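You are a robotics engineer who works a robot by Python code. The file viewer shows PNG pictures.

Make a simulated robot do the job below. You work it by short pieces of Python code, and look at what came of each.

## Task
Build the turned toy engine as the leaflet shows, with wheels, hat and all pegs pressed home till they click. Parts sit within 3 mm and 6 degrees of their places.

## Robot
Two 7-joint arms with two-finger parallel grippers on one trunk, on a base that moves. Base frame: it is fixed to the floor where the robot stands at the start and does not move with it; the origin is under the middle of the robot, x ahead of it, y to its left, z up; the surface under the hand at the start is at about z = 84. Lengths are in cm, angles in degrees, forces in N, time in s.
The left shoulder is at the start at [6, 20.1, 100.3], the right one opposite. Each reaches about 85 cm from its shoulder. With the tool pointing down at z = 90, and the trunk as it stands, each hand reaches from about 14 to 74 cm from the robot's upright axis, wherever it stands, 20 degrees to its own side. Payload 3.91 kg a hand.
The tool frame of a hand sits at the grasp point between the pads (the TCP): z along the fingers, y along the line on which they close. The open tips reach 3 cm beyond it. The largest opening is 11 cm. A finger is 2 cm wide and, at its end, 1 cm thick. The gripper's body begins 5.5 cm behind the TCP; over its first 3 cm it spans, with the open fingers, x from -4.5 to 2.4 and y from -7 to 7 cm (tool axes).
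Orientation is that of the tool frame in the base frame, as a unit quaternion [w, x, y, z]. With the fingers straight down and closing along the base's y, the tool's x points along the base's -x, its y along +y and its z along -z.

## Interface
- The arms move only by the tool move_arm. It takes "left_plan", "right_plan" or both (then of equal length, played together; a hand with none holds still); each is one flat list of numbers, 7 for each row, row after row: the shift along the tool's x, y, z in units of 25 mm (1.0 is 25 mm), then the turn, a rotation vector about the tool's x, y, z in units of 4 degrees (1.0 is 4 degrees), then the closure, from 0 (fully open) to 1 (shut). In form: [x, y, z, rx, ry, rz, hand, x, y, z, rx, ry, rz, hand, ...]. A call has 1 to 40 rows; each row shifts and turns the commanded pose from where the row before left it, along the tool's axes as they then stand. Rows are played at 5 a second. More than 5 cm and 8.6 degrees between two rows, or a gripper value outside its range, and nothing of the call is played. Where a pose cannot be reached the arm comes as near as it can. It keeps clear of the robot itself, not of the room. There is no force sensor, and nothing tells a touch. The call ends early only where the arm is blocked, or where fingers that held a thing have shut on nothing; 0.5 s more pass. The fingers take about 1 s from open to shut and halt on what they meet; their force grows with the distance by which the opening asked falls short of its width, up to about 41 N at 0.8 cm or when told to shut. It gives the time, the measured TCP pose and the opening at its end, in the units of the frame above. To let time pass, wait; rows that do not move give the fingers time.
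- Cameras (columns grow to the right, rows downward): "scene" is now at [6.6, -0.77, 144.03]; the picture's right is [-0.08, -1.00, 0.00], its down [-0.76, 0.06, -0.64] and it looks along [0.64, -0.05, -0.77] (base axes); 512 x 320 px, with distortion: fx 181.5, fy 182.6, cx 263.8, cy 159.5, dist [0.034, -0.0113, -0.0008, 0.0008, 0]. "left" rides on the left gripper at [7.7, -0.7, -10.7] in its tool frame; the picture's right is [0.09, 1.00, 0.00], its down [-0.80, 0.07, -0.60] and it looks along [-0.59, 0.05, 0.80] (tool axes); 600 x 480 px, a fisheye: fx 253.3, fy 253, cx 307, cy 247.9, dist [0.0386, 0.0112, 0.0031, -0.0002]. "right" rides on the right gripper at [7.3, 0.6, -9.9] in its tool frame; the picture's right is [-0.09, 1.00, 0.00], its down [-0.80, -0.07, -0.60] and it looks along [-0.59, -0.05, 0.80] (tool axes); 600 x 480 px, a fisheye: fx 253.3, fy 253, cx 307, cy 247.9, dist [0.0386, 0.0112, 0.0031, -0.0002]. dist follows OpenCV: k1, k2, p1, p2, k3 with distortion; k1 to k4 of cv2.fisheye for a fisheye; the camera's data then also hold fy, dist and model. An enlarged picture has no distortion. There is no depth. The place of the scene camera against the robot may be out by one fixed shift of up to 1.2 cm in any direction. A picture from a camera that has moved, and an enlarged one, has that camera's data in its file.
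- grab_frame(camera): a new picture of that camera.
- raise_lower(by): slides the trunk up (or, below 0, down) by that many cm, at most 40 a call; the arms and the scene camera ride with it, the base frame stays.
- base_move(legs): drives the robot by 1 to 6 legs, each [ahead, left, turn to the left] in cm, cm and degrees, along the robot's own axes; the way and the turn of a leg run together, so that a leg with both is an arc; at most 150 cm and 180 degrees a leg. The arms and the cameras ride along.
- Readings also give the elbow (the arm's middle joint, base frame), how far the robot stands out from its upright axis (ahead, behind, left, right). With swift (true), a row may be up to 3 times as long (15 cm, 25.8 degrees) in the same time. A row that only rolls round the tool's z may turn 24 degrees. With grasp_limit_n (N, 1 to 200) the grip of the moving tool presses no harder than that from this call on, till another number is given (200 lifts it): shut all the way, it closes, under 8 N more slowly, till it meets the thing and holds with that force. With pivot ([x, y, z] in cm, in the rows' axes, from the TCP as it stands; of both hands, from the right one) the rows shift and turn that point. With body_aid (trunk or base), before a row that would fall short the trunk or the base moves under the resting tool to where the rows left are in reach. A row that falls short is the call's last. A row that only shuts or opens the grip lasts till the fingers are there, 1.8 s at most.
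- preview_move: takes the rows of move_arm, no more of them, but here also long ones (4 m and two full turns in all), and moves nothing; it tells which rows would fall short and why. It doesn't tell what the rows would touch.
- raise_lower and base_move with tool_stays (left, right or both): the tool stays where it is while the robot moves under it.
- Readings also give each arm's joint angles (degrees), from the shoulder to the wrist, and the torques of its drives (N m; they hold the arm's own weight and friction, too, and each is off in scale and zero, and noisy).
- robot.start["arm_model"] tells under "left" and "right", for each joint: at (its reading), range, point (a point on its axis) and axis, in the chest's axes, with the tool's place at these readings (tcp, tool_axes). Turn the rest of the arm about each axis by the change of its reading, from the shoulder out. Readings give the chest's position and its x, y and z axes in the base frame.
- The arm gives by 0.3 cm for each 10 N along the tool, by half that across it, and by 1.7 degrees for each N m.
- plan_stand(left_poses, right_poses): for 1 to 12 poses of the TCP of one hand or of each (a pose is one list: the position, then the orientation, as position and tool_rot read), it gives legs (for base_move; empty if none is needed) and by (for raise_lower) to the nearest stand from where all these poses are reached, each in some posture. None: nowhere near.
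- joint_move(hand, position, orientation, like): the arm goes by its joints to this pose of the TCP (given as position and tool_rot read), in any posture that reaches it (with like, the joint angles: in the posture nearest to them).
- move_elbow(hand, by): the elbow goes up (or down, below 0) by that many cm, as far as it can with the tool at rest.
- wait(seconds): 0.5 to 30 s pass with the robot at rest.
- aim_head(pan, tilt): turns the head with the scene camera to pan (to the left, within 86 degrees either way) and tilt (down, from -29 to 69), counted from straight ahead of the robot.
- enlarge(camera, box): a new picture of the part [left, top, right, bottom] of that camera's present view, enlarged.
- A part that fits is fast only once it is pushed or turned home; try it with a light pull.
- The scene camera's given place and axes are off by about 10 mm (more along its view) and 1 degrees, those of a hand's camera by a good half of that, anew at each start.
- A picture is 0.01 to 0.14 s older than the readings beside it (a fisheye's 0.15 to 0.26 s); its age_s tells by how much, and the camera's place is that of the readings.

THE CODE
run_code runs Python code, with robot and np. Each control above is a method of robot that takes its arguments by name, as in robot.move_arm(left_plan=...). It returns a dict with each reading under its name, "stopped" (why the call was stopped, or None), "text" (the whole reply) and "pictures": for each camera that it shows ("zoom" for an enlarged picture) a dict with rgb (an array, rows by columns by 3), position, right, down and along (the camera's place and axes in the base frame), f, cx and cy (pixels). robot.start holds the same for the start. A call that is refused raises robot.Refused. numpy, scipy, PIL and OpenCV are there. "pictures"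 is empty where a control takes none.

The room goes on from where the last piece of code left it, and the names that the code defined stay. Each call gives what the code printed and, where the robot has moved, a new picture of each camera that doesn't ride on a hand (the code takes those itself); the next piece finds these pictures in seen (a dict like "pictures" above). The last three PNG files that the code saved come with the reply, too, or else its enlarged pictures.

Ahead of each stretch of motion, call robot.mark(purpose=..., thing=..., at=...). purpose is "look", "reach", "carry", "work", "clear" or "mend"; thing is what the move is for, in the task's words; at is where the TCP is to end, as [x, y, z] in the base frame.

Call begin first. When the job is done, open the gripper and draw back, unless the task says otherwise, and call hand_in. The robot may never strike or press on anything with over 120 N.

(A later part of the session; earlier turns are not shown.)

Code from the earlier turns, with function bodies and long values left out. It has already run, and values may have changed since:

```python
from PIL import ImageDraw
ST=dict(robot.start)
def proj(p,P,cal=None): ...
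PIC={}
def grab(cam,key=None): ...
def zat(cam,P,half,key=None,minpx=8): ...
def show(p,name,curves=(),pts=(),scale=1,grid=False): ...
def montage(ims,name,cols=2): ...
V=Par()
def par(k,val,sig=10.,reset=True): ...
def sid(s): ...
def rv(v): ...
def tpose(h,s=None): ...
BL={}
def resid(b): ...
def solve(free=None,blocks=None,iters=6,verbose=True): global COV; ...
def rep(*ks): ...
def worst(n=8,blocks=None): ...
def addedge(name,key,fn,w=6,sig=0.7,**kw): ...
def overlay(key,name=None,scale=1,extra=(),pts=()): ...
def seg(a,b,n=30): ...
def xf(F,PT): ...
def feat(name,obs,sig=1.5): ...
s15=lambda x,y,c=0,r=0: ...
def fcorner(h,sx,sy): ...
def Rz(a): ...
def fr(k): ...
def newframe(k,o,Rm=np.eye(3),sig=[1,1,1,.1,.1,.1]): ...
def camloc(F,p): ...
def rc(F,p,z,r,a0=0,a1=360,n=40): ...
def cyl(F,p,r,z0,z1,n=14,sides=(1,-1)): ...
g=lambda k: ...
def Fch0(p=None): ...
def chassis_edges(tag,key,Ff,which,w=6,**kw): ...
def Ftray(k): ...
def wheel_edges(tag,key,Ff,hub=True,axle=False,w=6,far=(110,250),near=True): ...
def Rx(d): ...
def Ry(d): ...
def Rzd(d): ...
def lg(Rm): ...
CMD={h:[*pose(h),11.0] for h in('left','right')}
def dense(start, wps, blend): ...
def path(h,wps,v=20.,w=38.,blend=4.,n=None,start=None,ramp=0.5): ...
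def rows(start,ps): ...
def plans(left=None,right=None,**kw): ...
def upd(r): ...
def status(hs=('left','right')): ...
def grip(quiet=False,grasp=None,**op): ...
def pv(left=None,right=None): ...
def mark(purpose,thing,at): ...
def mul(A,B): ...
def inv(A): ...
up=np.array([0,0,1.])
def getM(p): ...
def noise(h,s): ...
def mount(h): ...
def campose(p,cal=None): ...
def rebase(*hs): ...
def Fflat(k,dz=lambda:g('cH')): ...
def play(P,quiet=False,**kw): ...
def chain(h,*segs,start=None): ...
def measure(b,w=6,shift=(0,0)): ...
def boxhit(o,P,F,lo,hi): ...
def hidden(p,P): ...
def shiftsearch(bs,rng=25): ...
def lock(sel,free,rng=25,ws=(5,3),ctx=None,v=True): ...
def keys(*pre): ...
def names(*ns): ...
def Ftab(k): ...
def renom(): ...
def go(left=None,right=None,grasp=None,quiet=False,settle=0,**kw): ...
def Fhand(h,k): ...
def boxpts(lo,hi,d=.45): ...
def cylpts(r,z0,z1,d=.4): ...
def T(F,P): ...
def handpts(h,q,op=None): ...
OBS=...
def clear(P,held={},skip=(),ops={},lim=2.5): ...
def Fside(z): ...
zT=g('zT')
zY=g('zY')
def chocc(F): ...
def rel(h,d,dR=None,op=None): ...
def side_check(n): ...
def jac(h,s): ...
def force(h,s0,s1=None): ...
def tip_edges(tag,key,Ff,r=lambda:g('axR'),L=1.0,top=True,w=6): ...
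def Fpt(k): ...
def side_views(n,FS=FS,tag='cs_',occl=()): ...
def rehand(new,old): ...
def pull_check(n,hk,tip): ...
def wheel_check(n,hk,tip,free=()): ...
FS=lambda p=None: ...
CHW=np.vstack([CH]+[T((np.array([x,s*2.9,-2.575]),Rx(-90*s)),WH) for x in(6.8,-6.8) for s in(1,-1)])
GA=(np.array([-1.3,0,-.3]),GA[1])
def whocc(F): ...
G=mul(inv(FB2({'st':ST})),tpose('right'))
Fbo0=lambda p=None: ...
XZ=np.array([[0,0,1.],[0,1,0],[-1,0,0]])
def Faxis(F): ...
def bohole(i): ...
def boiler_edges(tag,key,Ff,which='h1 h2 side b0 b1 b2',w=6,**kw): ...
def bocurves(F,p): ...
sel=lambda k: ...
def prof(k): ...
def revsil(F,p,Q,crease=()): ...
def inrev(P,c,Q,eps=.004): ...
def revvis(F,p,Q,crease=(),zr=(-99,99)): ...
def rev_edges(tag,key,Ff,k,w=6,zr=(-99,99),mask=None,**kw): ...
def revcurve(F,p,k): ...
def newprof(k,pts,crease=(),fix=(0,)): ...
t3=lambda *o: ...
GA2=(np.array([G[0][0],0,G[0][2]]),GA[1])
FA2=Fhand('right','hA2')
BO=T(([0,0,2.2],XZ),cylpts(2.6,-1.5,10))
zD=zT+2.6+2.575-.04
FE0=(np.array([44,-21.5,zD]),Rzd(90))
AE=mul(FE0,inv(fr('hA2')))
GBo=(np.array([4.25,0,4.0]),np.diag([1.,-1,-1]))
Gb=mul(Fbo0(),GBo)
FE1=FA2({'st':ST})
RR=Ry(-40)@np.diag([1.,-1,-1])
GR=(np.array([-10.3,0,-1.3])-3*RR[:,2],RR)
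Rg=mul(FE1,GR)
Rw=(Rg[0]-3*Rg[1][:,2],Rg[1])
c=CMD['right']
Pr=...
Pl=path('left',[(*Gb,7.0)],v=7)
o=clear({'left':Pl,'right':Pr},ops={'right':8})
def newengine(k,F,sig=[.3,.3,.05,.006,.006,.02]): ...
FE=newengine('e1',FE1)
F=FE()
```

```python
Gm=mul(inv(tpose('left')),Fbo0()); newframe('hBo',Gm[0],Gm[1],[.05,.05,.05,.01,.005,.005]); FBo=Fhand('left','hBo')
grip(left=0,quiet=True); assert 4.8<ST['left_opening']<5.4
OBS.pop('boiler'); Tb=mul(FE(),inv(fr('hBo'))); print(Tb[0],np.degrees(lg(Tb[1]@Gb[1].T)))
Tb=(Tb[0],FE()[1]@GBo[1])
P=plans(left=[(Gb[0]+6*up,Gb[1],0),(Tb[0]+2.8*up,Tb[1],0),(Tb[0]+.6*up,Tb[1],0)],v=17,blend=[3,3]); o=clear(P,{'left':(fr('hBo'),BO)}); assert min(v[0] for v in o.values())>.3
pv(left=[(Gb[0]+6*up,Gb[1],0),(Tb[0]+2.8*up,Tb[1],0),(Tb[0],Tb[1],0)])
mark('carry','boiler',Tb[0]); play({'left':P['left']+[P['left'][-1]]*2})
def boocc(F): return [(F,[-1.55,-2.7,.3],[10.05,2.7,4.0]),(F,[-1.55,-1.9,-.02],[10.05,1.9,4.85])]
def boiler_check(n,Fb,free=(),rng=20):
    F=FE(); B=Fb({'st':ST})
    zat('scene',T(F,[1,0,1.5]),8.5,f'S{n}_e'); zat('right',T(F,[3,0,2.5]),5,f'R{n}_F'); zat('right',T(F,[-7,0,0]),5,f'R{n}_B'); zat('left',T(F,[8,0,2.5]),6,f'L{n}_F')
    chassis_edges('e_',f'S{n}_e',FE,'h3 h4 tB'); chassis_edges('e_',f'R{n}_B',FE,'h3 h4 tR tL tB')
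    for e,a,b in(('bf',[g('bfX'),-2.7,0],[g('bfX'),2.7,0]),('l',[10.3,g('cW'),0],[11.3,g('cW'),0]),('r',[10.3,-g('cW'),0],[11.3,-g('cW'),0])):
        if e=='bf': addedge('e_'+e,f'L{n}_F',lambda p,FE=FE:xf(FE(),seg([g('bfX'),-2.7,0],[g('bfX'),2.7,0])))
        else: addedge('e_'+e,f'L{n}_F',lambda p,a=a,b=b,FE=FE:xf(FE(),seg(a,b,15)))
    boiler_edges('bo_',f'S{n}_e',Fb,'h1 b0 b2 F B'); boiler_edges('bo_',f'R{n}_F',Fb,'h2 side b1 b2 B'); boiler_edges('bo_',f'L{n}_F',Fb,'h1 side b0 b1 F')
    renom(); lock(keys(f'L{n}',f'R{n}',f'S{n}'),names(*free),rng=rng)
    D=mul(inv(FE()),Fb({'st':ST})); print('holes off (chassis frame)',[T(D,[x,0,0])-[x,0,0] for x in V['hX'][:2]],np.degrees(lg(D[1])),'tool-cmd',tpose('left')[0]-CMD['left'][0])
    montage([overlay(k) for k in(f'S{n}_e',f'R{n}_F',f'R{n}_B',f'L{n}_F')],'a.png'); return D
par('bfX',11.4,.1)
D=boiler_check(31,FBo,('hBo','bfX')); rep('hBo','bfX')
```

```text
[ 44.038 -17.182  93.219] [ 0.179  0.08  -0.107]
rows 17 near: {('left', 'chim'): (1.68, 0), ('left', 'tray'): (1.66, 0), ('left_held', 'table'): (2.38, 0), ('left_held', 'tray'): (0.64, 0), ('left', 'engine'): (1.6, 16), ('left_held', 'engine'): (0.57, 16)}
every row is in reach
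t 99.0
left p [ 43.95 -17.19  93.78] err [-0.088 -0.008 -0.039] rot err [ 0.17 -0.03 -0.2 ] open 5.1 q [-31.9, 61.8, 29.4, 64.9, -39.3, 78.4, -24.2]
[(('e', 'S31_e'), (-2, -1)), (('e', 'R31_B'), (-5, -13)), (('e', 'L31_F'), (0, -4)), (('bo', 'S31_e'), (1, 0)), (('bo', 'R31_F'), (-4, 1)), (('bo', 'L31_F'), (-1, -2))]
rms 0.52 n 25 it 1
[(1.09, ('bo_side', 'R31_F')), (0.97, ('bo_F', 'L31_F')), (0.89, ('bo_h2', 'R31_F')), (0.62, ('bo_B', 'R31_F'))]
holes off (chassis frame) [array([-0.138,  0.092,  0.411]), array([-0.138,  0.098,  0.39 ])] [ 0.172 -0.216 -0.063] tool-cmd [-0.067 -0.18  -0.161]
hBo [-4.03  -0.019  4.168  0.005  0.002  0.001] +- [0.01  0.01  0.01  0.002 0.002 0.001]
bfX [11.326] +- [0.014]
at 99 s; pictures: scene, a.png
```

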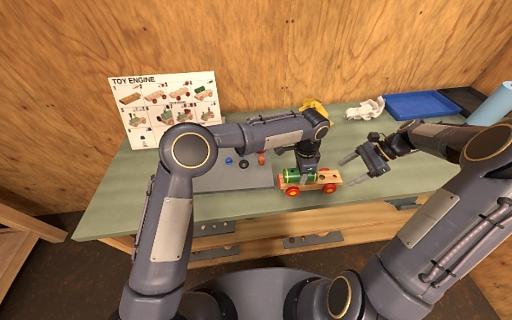

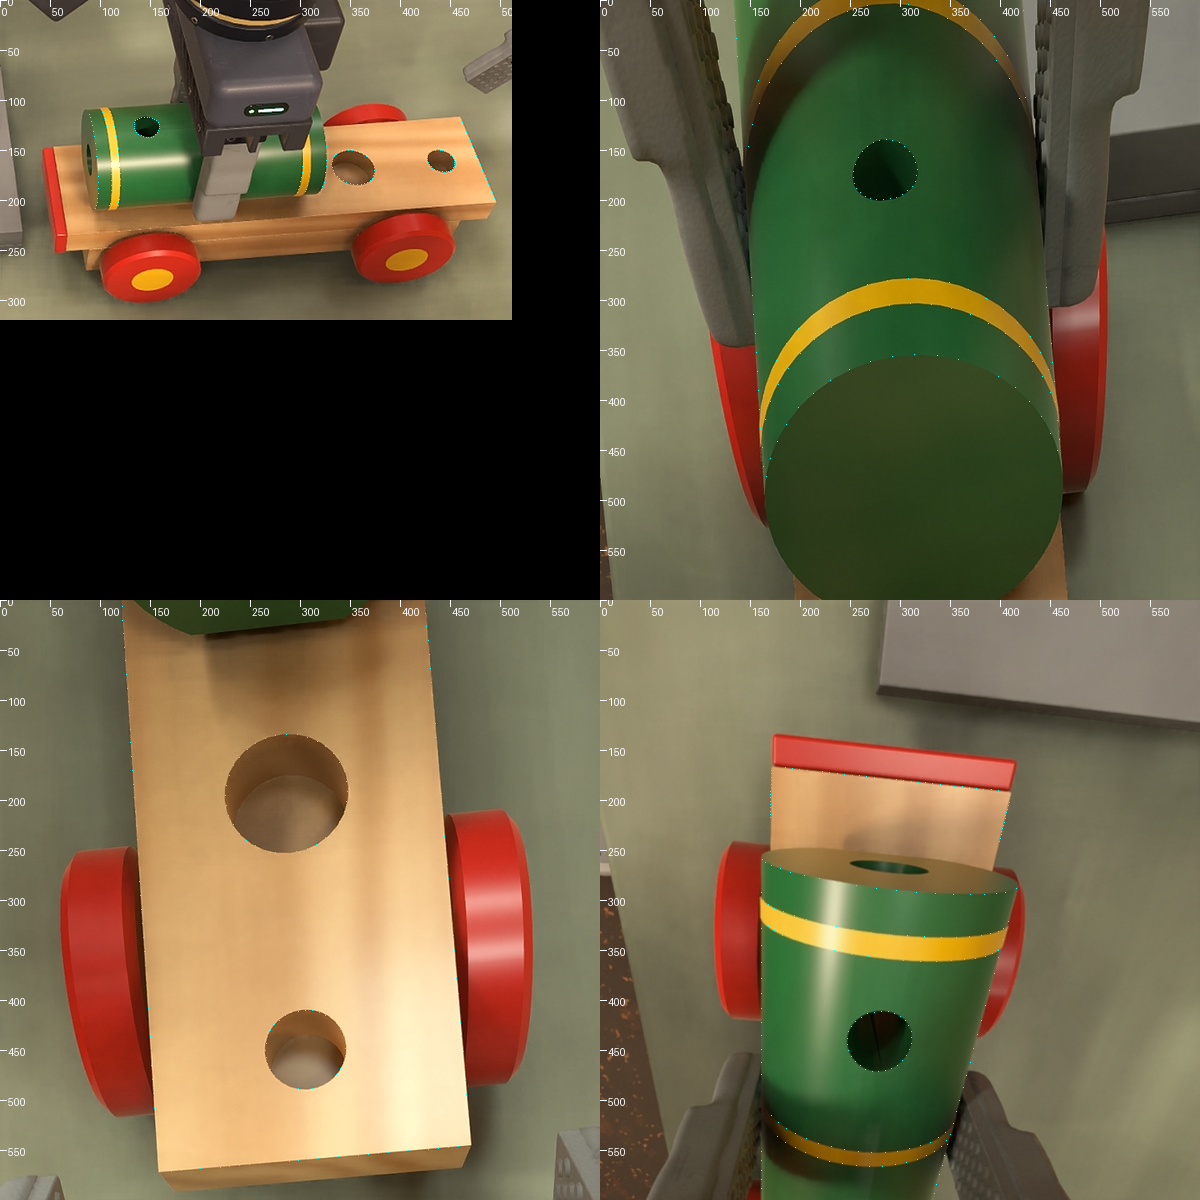

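```python
bf=lambda Ff:(lambda p:xf(Ff(p),seg([g('bfX'),-2.7,0],[g('bfX'),2.7,0])))
par('bfX',11.4,.1)
for k,Ff in(('R1_F',Fch0),('R0_chF',Fch0),('R30_F',FE),('R10_F',Fhand('right','hA'))):
    addedge('e_bf',k,bf(Ff),4); solve(lambda n:n=='bfX',lambda kk:kk==('e_bf',k),verbose=False); print(k,g('bfX'))
solve(lambda n:n in('bfX','hBo','e1') or n.endswith(sid(ST)) or n.endswith('93.30'),lambda k:keys('L31','R31','S31','L30','R30','S30')(k) or k[0]=='e_bf'); rep('bfX','hBo','e1',*[k for k in COV if k.startswith('n_')])
D=mul(inv(FE()),FBo({'st':ST})); print([T(D,[x,0,0])-[x,0,0] for x in V['hX'][:2]],np.degrees(lg(D[1])),g('cL'),V['hX'])
```

```text
R1_F 11.4
R0_chF 11.4
R30_F 11.296725711962171
R10_F 11.281858163679265
rms 0.43 n 49 it 2
bfX [11.284] +- [0.003]
hBo [-4.023 -0.02   4.161  0.005  0.003  0.001] +- [0.009 0.01  0.011 0.002 0.002 0.001]
e1 [ 44.041 -21.107  89.151   0.001  -0.001   0.001] +- [0.023 0.022 0.022 0.001 0.002 0.001]
n_left_93.30 [-0.075 -0.042 -0.002  0.001  0.001  0.001] +- [0.004 0.006 0.01  0.001 0.001 0.001]
n_left_99.00 [ 0.023 -0.081 -0.052 -0.001  0.001 -0.001] +- [0.024 0.022 0.023 0.001 0.001 0.001]
n_right_93.30 [-0.008  0.082  0.071 -0.001  0.001 -0.   ] +- [0.023 0.022 0.024 0.001 0.001 0.001]
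n_right_99.00 [ 0.041 -0.049 -0.074 -0.001 -0.    -0.002] +- [0.023 0.022 0.024 0.001 0.001 0.001]
n_scene_93.30 [ 0.015 -0.003 -0.025  0.001  0.     0.001] +- [0.045 0.044 0.045 0.001 0.001 0.001]
n_scene_99.00 [ 0.017 -0.049 -0.05   0.001  0.     0.001] +- [0.044 0.041 0.042 0.001 0.001 0.001]
[array([-0.171,  0.093,  0.43 ]), array([-0.171,  0.098,  0.408])] [ 0.166 -0.222 -0.049] 11.408906797905754 [ 7.303  1.499 -4.605 -9.407]
at 99 s; pictures: none, as the robot has not moved
```

```python
s0=dict(ST)
go(left=[rel('left',[.07,.13,-.33])],v=1.5,ramp=.2,settle=2); print(force('left',s0))
D=boiler_check(32,FBo)
```

```text
t 100.1
left p [ 44.05 -17.08  93.54] err [-0.058 -0.028  0.051] rot err [ 0.09  0.05 -0.2 ] open 5.1 q [-31.6, 61.8, 29.3, 65.2, -39.4, 78.1, -24.4]
[-0.2  1.3  0.9]
[(('e', 'S32_e'), (1, -1)), (('e', 'R32_B'), (-4, -5)), (('e', 'L32_F'), (-4, 4)), (('bo', 'S32_e'), (0, -1)), (('bo', 'R32_F'), (0, -6)), (('bo', 'L32_F'), (0, 0))]
rms 0.55 n 18 it 1
[(1.01, ('bo_side', 'R32_F')), (0.84, ('bo_h2', 'R32_F')), (0.8, ('e_bf', 'L32_F')), (0.73, ('bo_F', 'L32_F'))]
holes off (chassis frame) [array([ 0.092, -0.048,  0.17 ]), array([ 0.092, -0.046,  0.136])] [ 0.18  -0.334 -0.014] tool-cmd [ 0.009  0.037 -0.027]
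at 100 s; pictures: scene, a.png
```

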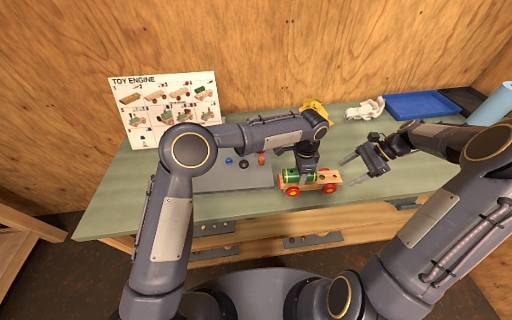

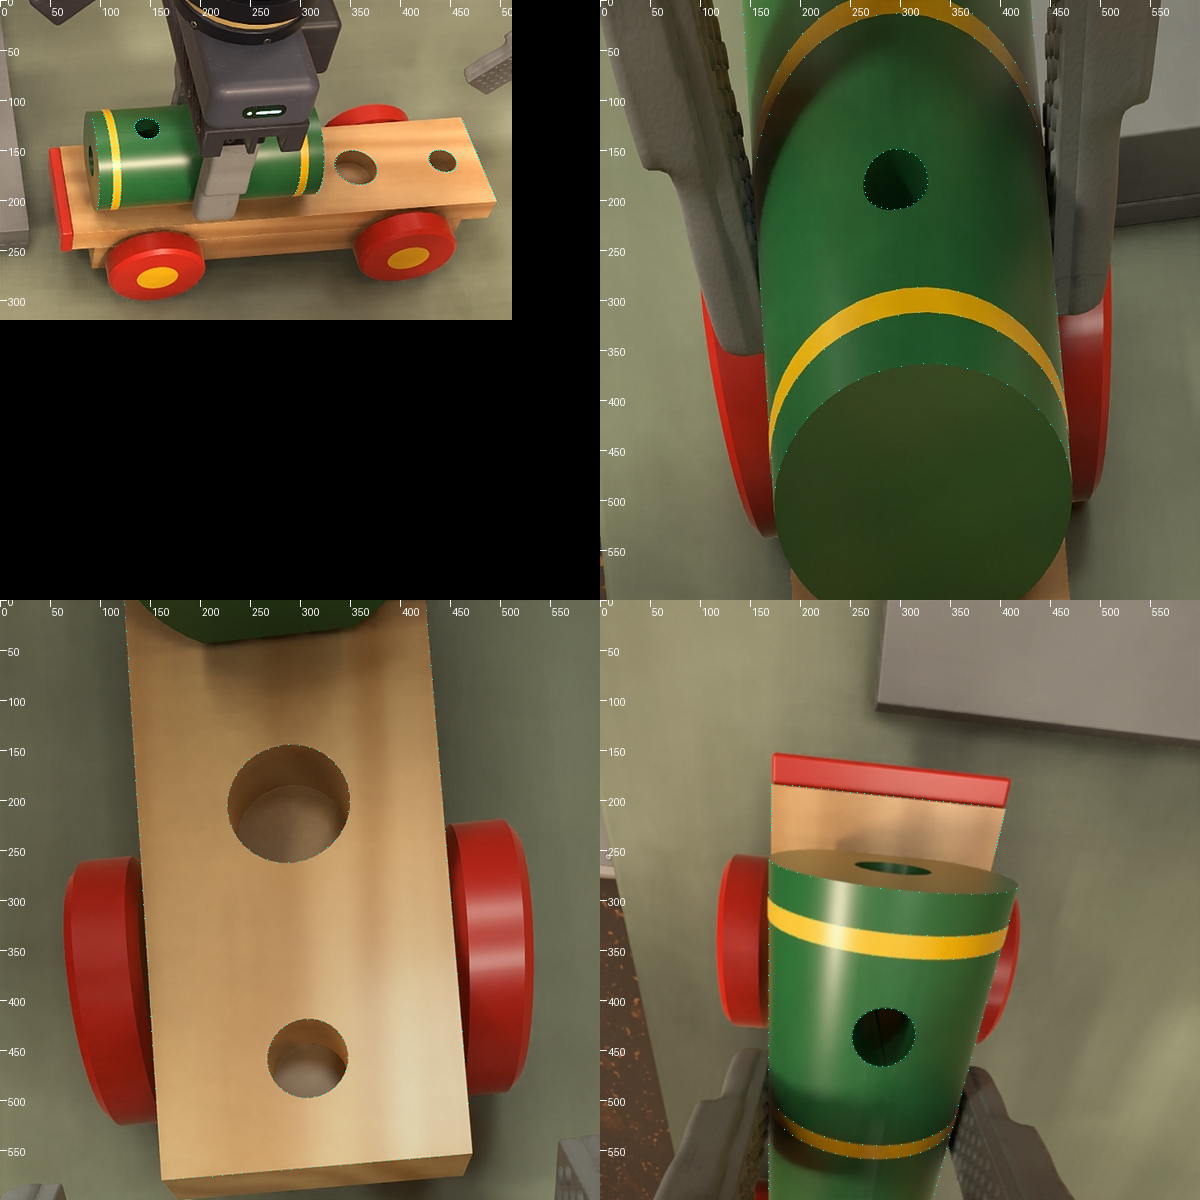

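```python
for k in('R30_B','R31_B','R32_B'):
    p=PIC[k]; uv=proj(p,T(FE(),[V['hX'][3],0,0])); print(k,(uv-[p['cx'],p['cy']])/p['f']*18)
go(left=[rel('left',[-.05,-.10,-.22])],v=1.,ramp=.2,settle=2); print(force('left',s0))
D=boiler_check(33,FBo)
```

```text
R30_B [ 0.199 -5.275]
R31_B [ 0.135 -5.473]
R32_B [ 0.131 -5.475]
t 101.2
left p [ 44.13 -17.21  93.36] err [ 0.072 -0.058  0.091] rot err [ 0.01 -0.03 -0.36] open 5.1 q [-31.7, 62.0, 29.2, 65.3, -39.4, 77.8, -24.2]
[-0.8  1.   1.5]
[(('e', 'S33_e'), (1, -1)), (('e', 'R33_B'), (-4, -5)), (('e', 'L33_F'), (4, 7)), (('bo', 'S33_e'), (1, 1)), (('bo', 'R33_F'), (-11, -5)), (('bo', 'L33_F'), (0, 0))]
rms 0.57 n 18 it 1
[(0.84, ('bo_side', 'R33_F')), (0.84, ('bo_F', 'L33_F')), (0.83, ('e_bf', 'L33_F')), (0.77, ('bo_h2', 'R33_F'))]
holes off (chassis frame) [array([-0.031,  0.053, -0.002]), array([-0.031,  0.057, -0.031])] [ 0.154 -0.286 -0.048] tool-cmd [-0.045  0.017  0.023]
at 101 s; pictures: scene, a.png
```

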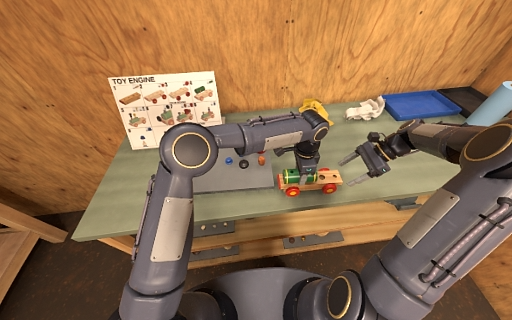

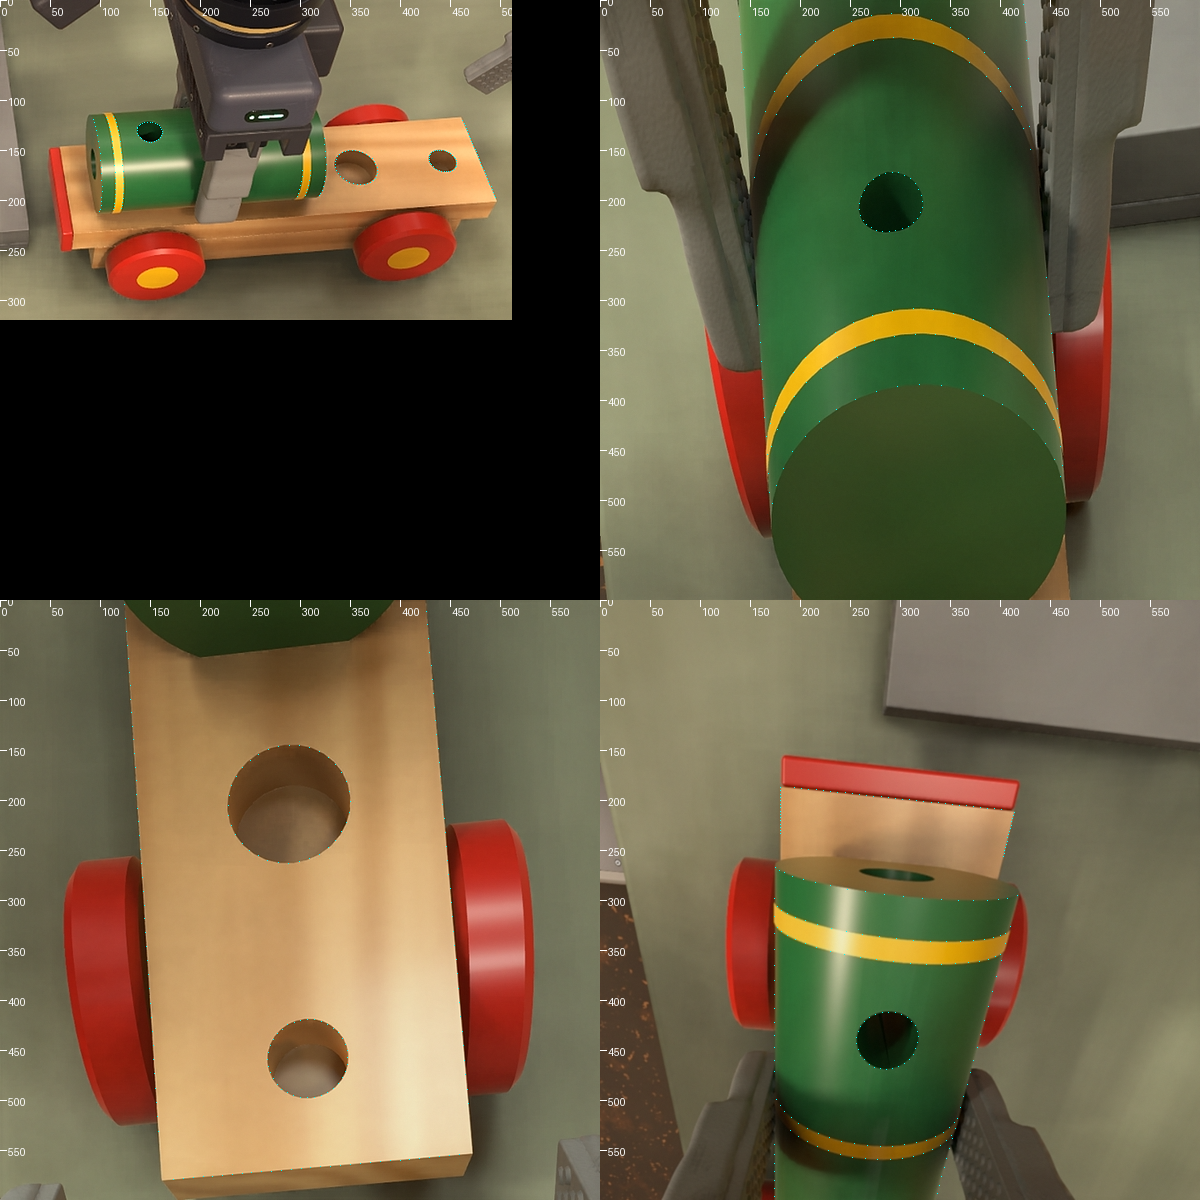

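```python
mark('clear','boiler',CMD['left'][0]+5*up); grip(left=7.4,quiet=True)
newprof('chim',[(0,.6),(4.4,.6),(4.4,1.15),(4.8,1.15),(5.1,.85),(6.6,.85),(8.3,1.5),(8.9,1.5),(9.05,1.3)],(4,))
newprof('dome',[(0,.45),(4.4,.45),(4.4,1.25),(5.7,1.25),(6.25,1.08),(6.65,.62),(6.8,.1)])
newprof('door',[(0,2.1),(.9,2.1),(1.25,1.65),(1.55,.45),(2.0,.4)],(4,))
newprof('barrel',[(0,1.15),(.7,1.35),(1.7,1.42),(2.7,1.35),(3.4,1.15)],(4,))
newprof('driver',[(0,1.2),(3.3,1.2),(3.9,.75),(4.0,.6),(4.5,1.05),(5.1,1.17),(5.7,1.0),(6.05,.75),(6.05,.45),(6.86,.45),(6.98,.33)],(10,))
newprof('hat',[(0,1.6),(.3,1.6),(.4,1.1),(1.5,1.1),(1.72,.85)],(1,3,4))
newprof('cab',[(0,2.4),(4.1,2.4),(4.3,2.7),(4.8,2.7),(5.0,2.5)],(4,))
VIEW=dict(chim=['L8_chim','L29_chim','L30_chim'],dome=['L8_dome','L29_dome','R0_tb'],door=['L1_door','L6_door','L8_door'],barrel=['L1_barrel','L6_barrel','L8_barrel'],driver=['L1_driver','L6_driver','L8_driver'],hat=['L6_hat','L8_hat','L0_f-1'],cab=['L1_cab','L8_cab','S0_tb'])
def prev(ns,name): montage([show(PIC[k],None,curves=[revcurve(Ftray(n)(),PIC[k],n)]) for n in ns for k in VIEW[n]],name,3)
_show=show
def show(p,name,curves=(),pts=(),scale=1,grid=False):
    im=_show(p,None,(),pts,scale,grid); d=ImageDraw.Draw(im)
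    for C in curves:
        for a in (proj(p,np.atleast_2d(C))+0.5)*scale-0.5: d.rectangle([a[0],a[1],a[0]+1,a[1]+1],fill=(0,255,255))
    if name: im.save(name)
    return im
prev(['chim','dome'],'a.png'); prev(['door','barrel'],'b.png'); prev(['driver','hat','cab'],'c.png')
```

```text
at 102 s; pictures: scene, a.png, b.png, c.png
```

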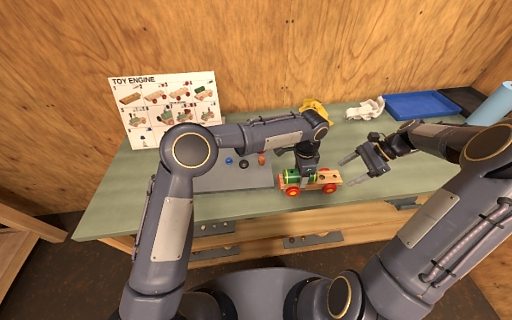

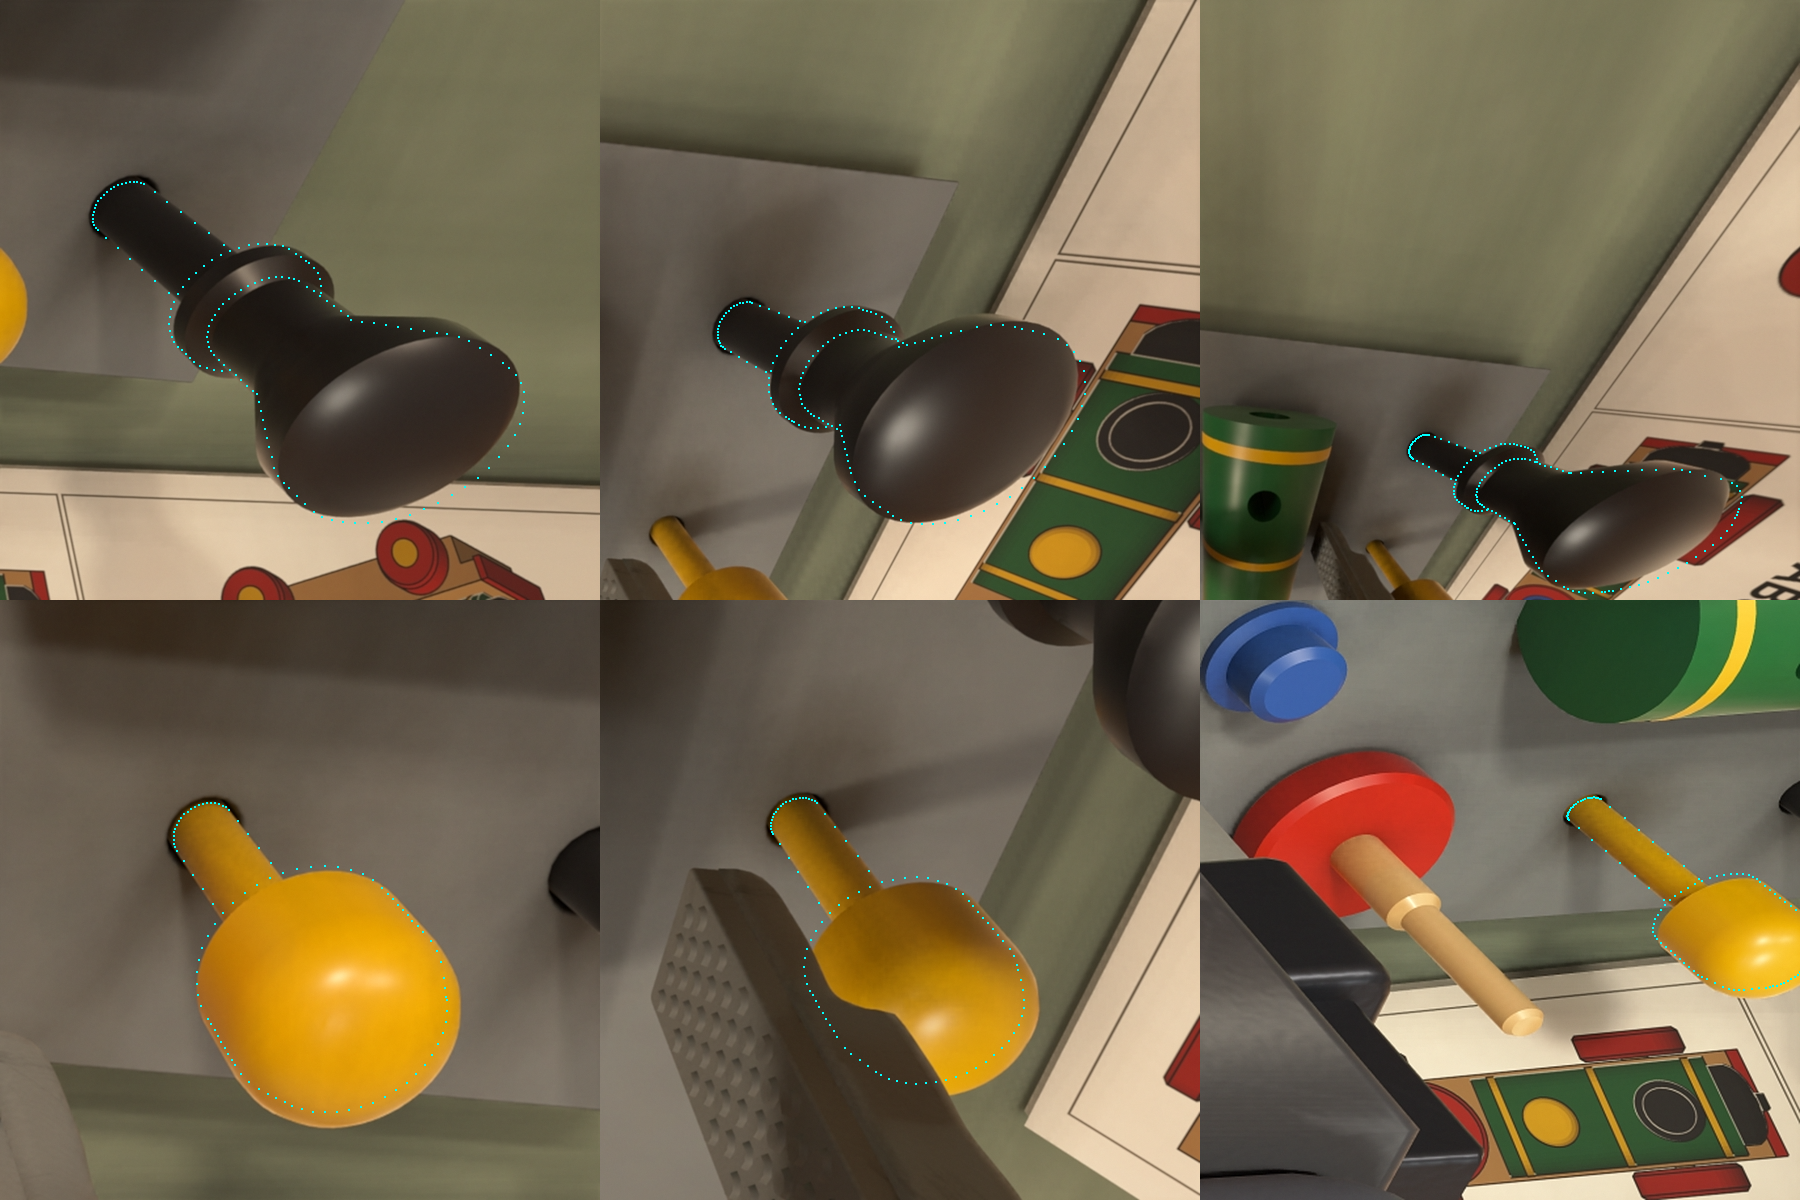

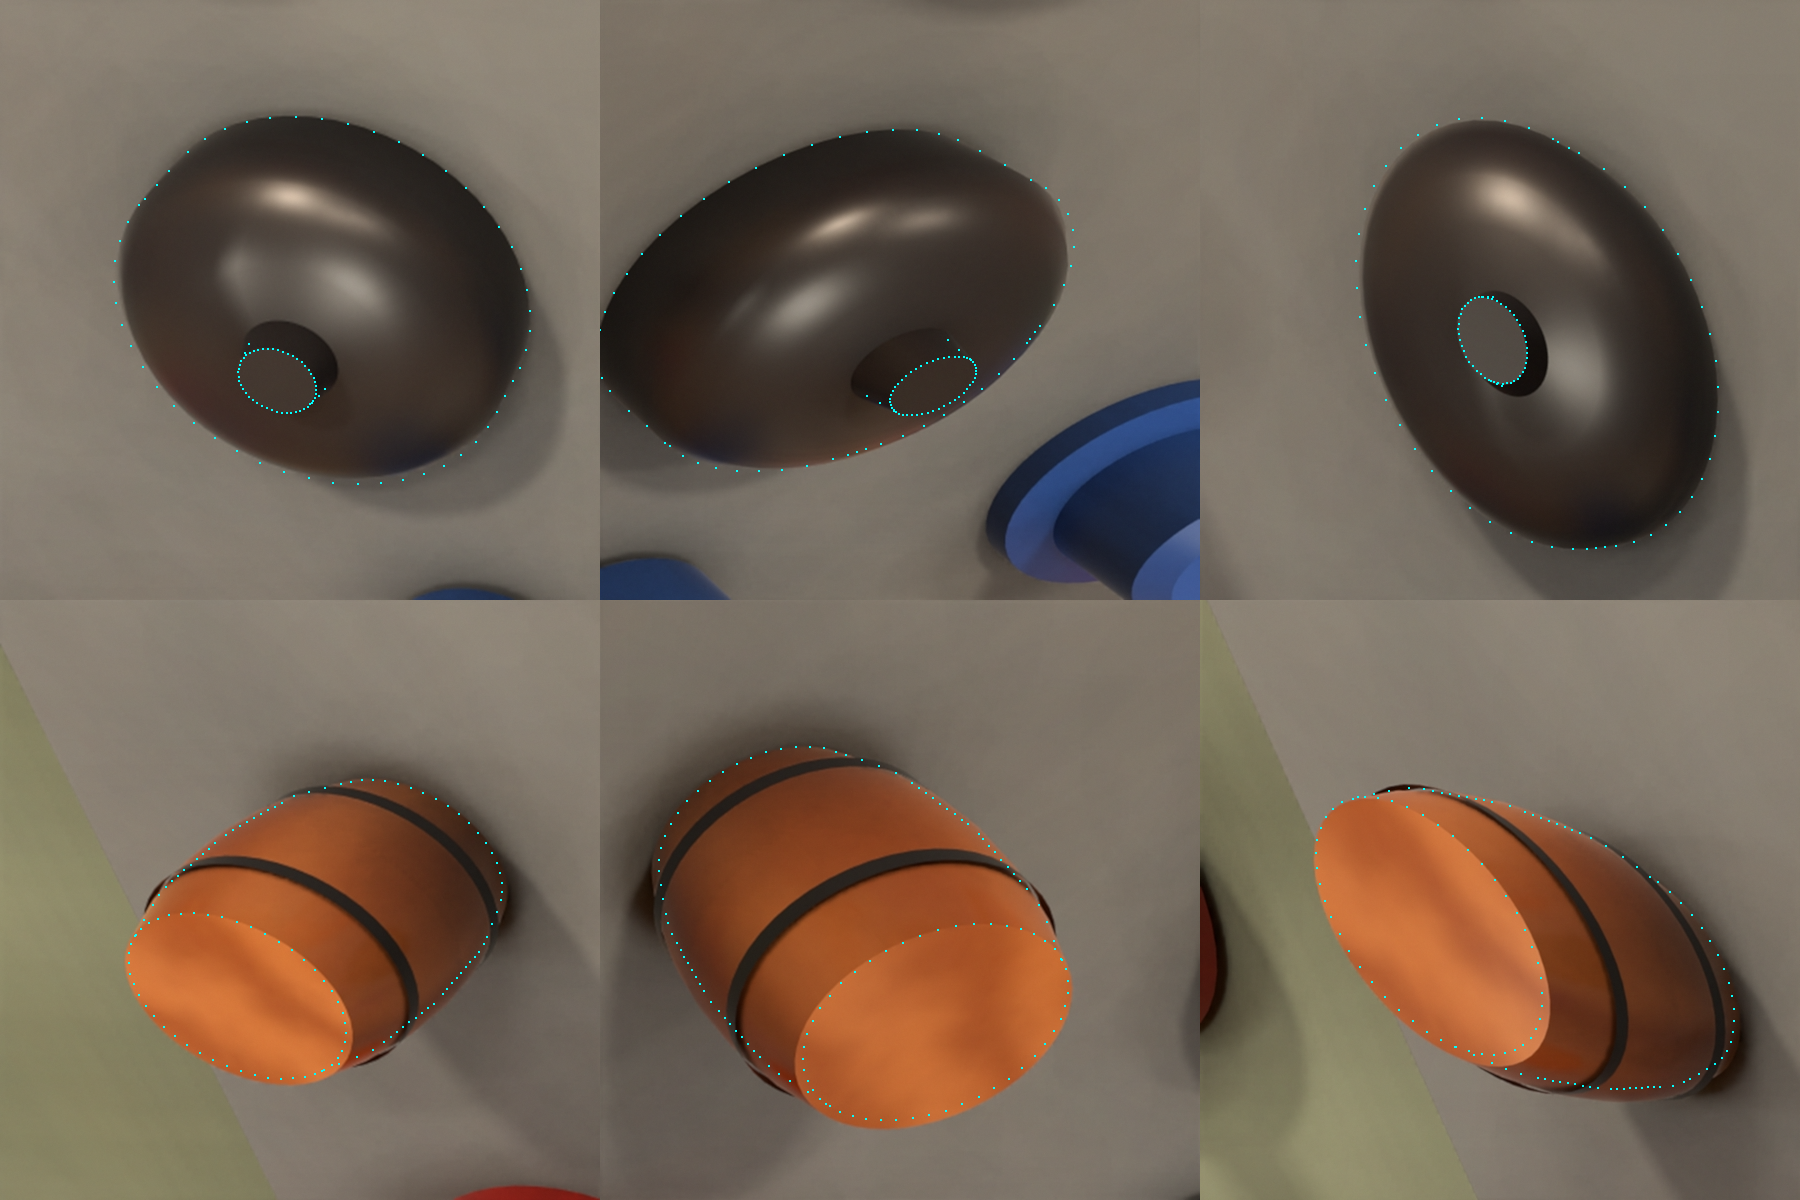

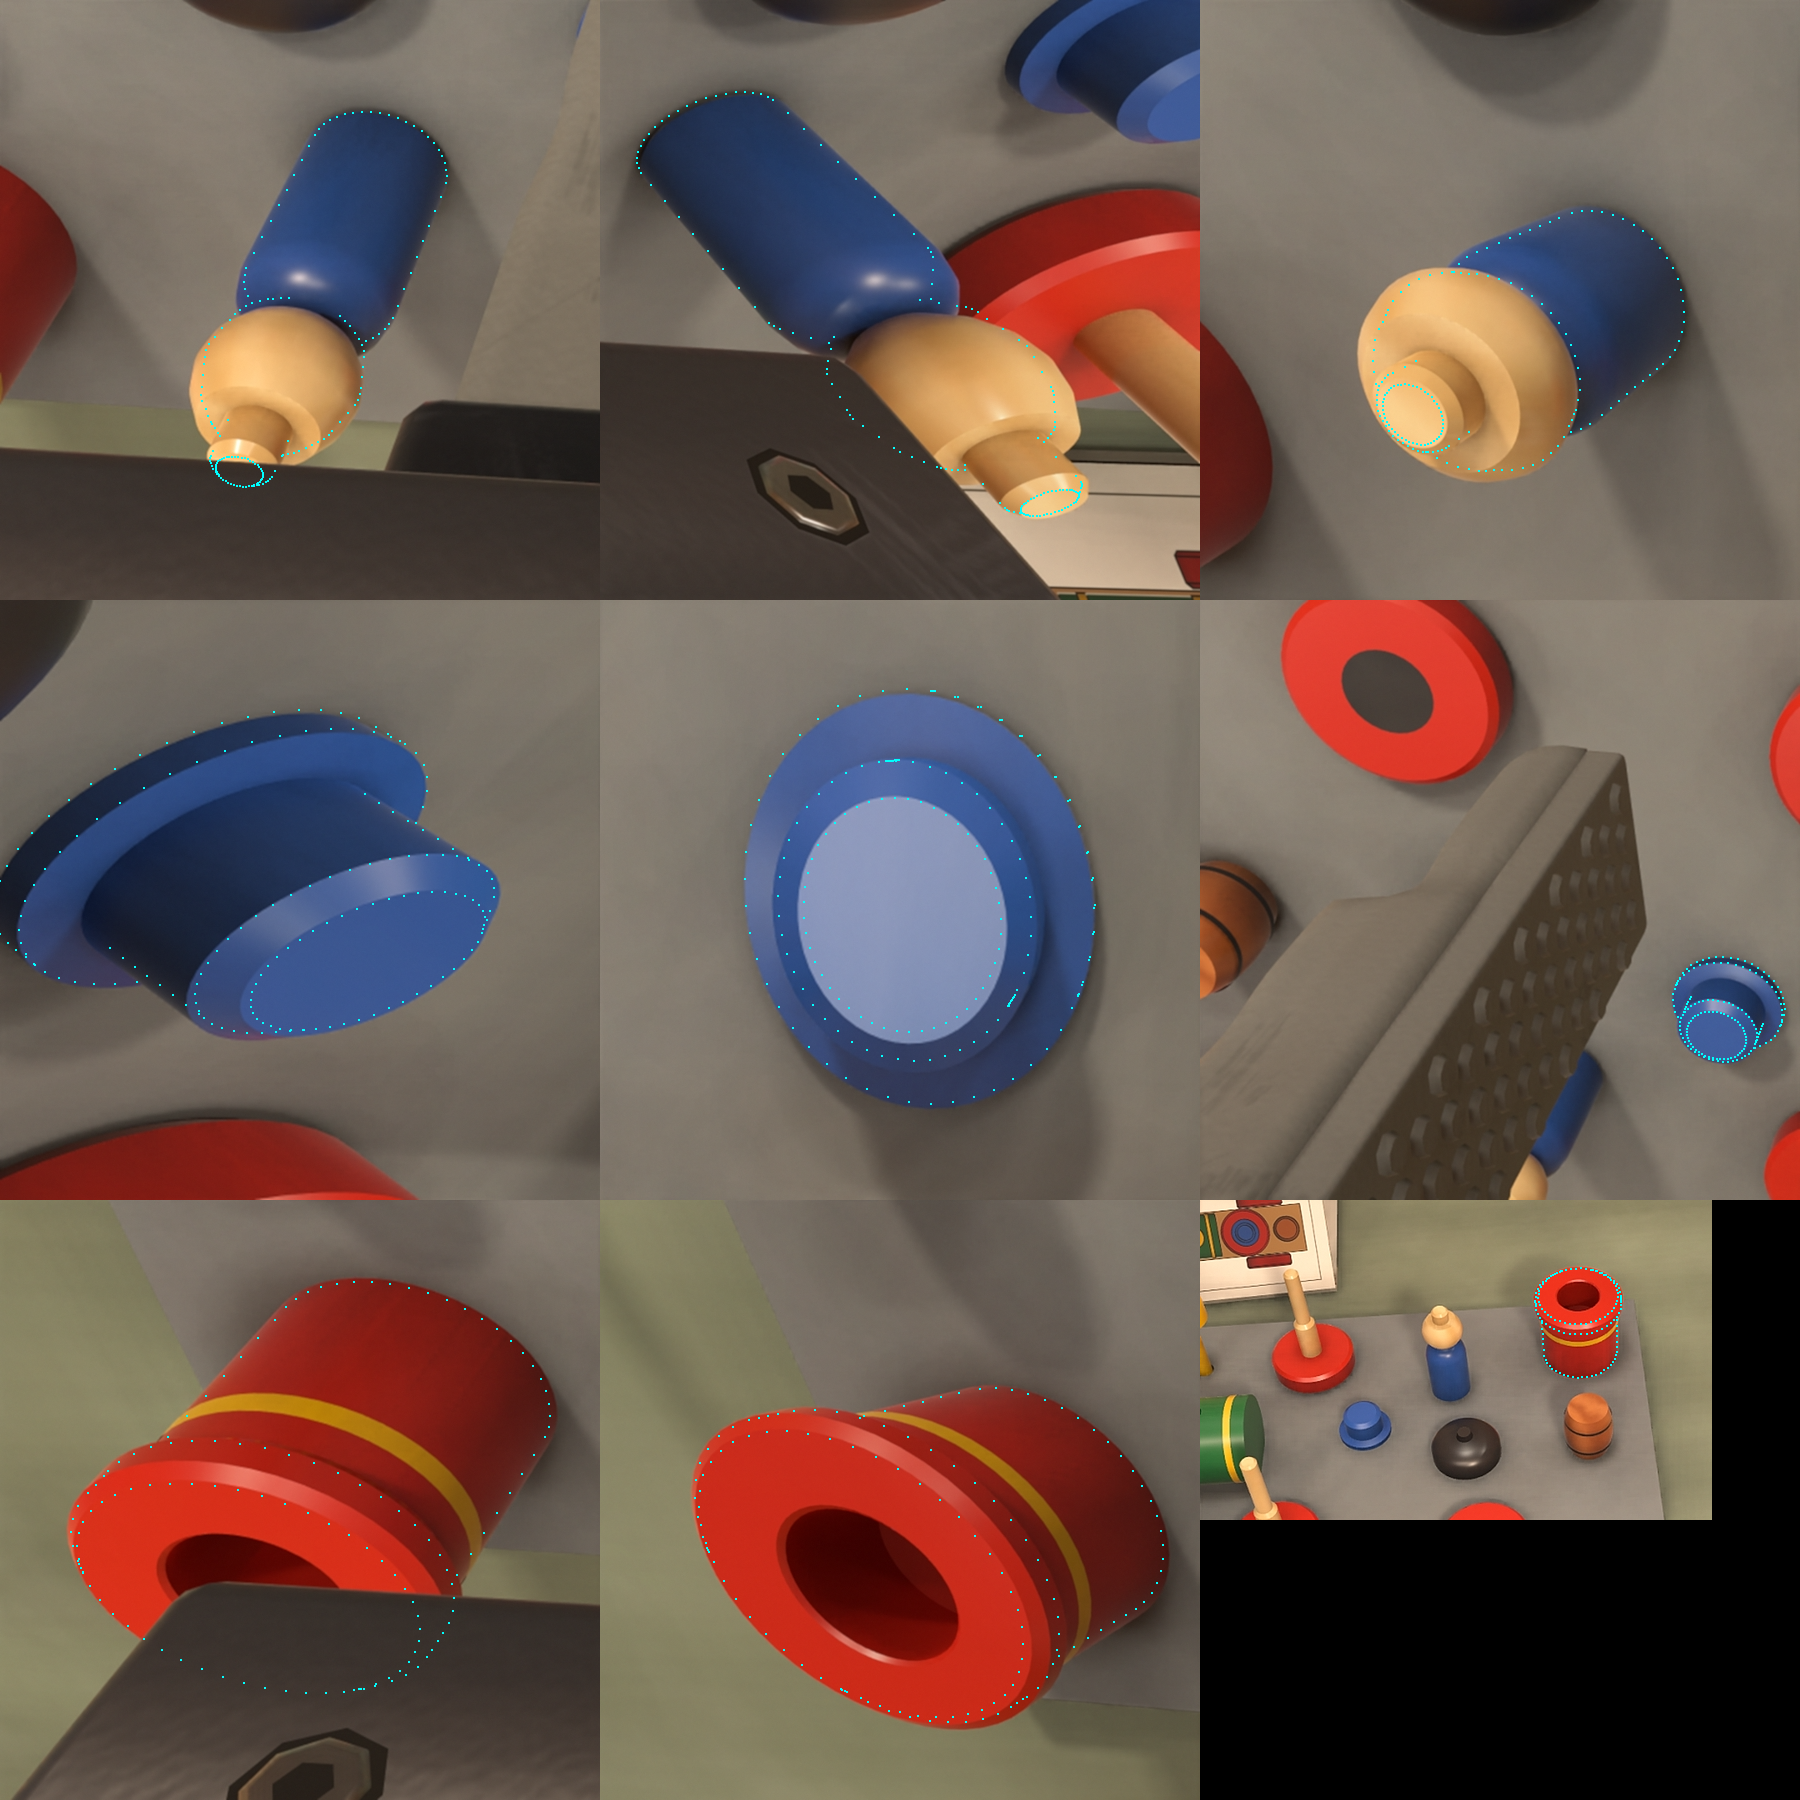

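```python
newprof('chim',[(0,.6),(4.5,.6),(4.5,1.2),(4.85,1.2),(5.1,.88),(6.6,.88),(8.2,1.55),(8.6,1.53),(8.8,1.4)],(3,8))
newprof('dome',[(0,.45),(4.5,.45),(4.5,1.27),(5.9,1.27),(6.5,1.1),(6.9,.62),(7.05,.1)])
newprof('door',[(0,2.1),(.8,2.1),(1.2,1.65),(1.55,.46),(2.0,.4)],(4,))
newprof('barrel',[(0,1.2),(.7,1.42),(1.7,1.5),(2.7,1.42),(3.4,1.2)],(4,))
newprof('driver',[(0,1.1),(.15,1.22),(3.6,1.25),(4.2,.9),(4.25,.6),(4.75,1.08),(5.3,1.22),(5.8,1.08),(6.2,.8),(6.2,.47),(6.86,.47),(6.99,.35)],(8,10,11))
newprof('hat',[(0,1.6),(.3,1.6),(.45,1.15),(1.5,1.15),(1.72,.9)],(1,3,4))
newprof('cab',[(0,2.42),(4.1,2.42),(4.3,2.75),(4.8,2.75),(5.0,2.6)],(3,4))
par('cabH',[1.4,1.3,4.88],.15)
def cabtop(tag,key,Ff,**kw): addedge(tag+'hole',key,lambda p:rc(Ff(p),p,V['zcab'][-1],V['cabH'][0],-85,85,24),**kw); addedge(tag+'hole2',key,lambda p:rc(Ff(p),p,V['cabH'][2],V['cabH'][1],100,260,24),**kw)
VIEW['door'].append('S27_hat');VIEW['hat'].append('S27_hat');VIEW['barrel'].append('S27_rest');VIEW['driver'].append('S0_tb')
def Ftilt(n): return lambda p=None:(np.array([*V[n],g('zY')]),rv([*V['t'+n],0]))
FT={n:Ftray(n) for n in VIEW}
for n in('chim','dome'): par('t'+n,[0,0],.02); FT[n]=Ftilt(n)
EQ=dict(chim=[('r',0,1),('z',1,2),('r',2,3)],dome=[('r',0,1),('z',1,2)],driver=[('z',8,9),('r',9,10)],hat=[('r',0,1)],cab=[('r',0,1),('r',2,3)])
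for n,ks in VIEW.items():
    for k in ks: rev_edges(n+'_',k,FT[n],n,8,zr=(.1,99) if n in('chim','dome') else (-1,99))
    if n in EQ: BL[(n+'_eq','')]=dict(kind='fn',fn=lambda n=n:np.array([(V[a+n][i]-V[a+n][j])/.002 for a,i,j in EQ[n]]))
    if n=='cab':
        for k in ks: cabtop('cab_',k,FT[n])
    lock(lambda k:k[0].startswith(n+'_'),lambda x:x in(n,'z'+n,'r'+n,'t'+n,'cabH'),rng=0,ws=(6,4,3),v=False)
    print(n,V[n],V.get('t'+n),'\n  z',V['z'+n].round(2),'\n  r',V['r'+n].round(3)); worst(1,lambda k:k[0].startswith(n+'_'))
print(V['cabH'])
montage([overlay(VIEW[n][i]) for n,i in(('chim',0),('chim',2),('dome',0),('door',1),('barrel',1),('driver',1),('driver',2),('hat',0),('cab',1))],'a.png',3)
```

```text
chim [63.715 26.51 ] [0.001 0.002] 
  z [0.   4.63 4.63 5.02 5.1  6.58 8.01 8.65 8.68] 
  r [0.593 0.593 1.198 1.199 0.908 0.87  1.592 1.597 1.572]
[(0.55, ('chim_rev', 'L30_chim'))]
dome [63.712 20.507] [0.001 0.002] 
  z [0.   4.64 4.64 6.06 6.48 6.85 7.05] 
  r [0.451 0.45  1.305 1.295 1.142 0.653 0.1  ]
[(0.62, ('dome_rev', 'L29_dome'))]
door [55.196  3.505] None 
  z [0.   0.8  1.15 1.54 2.  ] 
  r [2.094 2.092 1.847 0.376 0.403]
[(0.91, ('door_rev', 'L8_door'))]
barrel [55.196 -4.   ] None 
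  z [0.   0.89 1.66 2.74 3.4 ] 
  r [1.207 1.438 1.5   1.418 1.202]
[(0.99, ('barrel_rev', 'L1_barrel'))]
driver [60.622  4.455] None 
  z [0.   0.01 3.51 4.04 4.2  4.83 5.3  5.76 6.21 6.21 6.86 7.01] 
  r [1.1   1.244 1.239 1.019 0.608 1.118 1.243 1.153 0.906 0.502 0.502 0.386]
[(1.29, ('driver_rev', 'L1_driver'))]
hat [57.547  9.801] None 
  z [0.   0.31 0.45 1.51 1.71] 
  r [1.599 1.601 1.145 1.152 0.901]
[(1.31, ('hat_eq', ''))]
cab [63.206 -4.018] None 
  z [0.   4.1  4.26 4.77 4.97] 
  r [2.516 2.515 2.795 2.796 2.597]
[(0.84, ('cab_hole', 'L8_cab'))]
[1.397 1.342 4.9  ]
at 102 s; pictures: a.png
```

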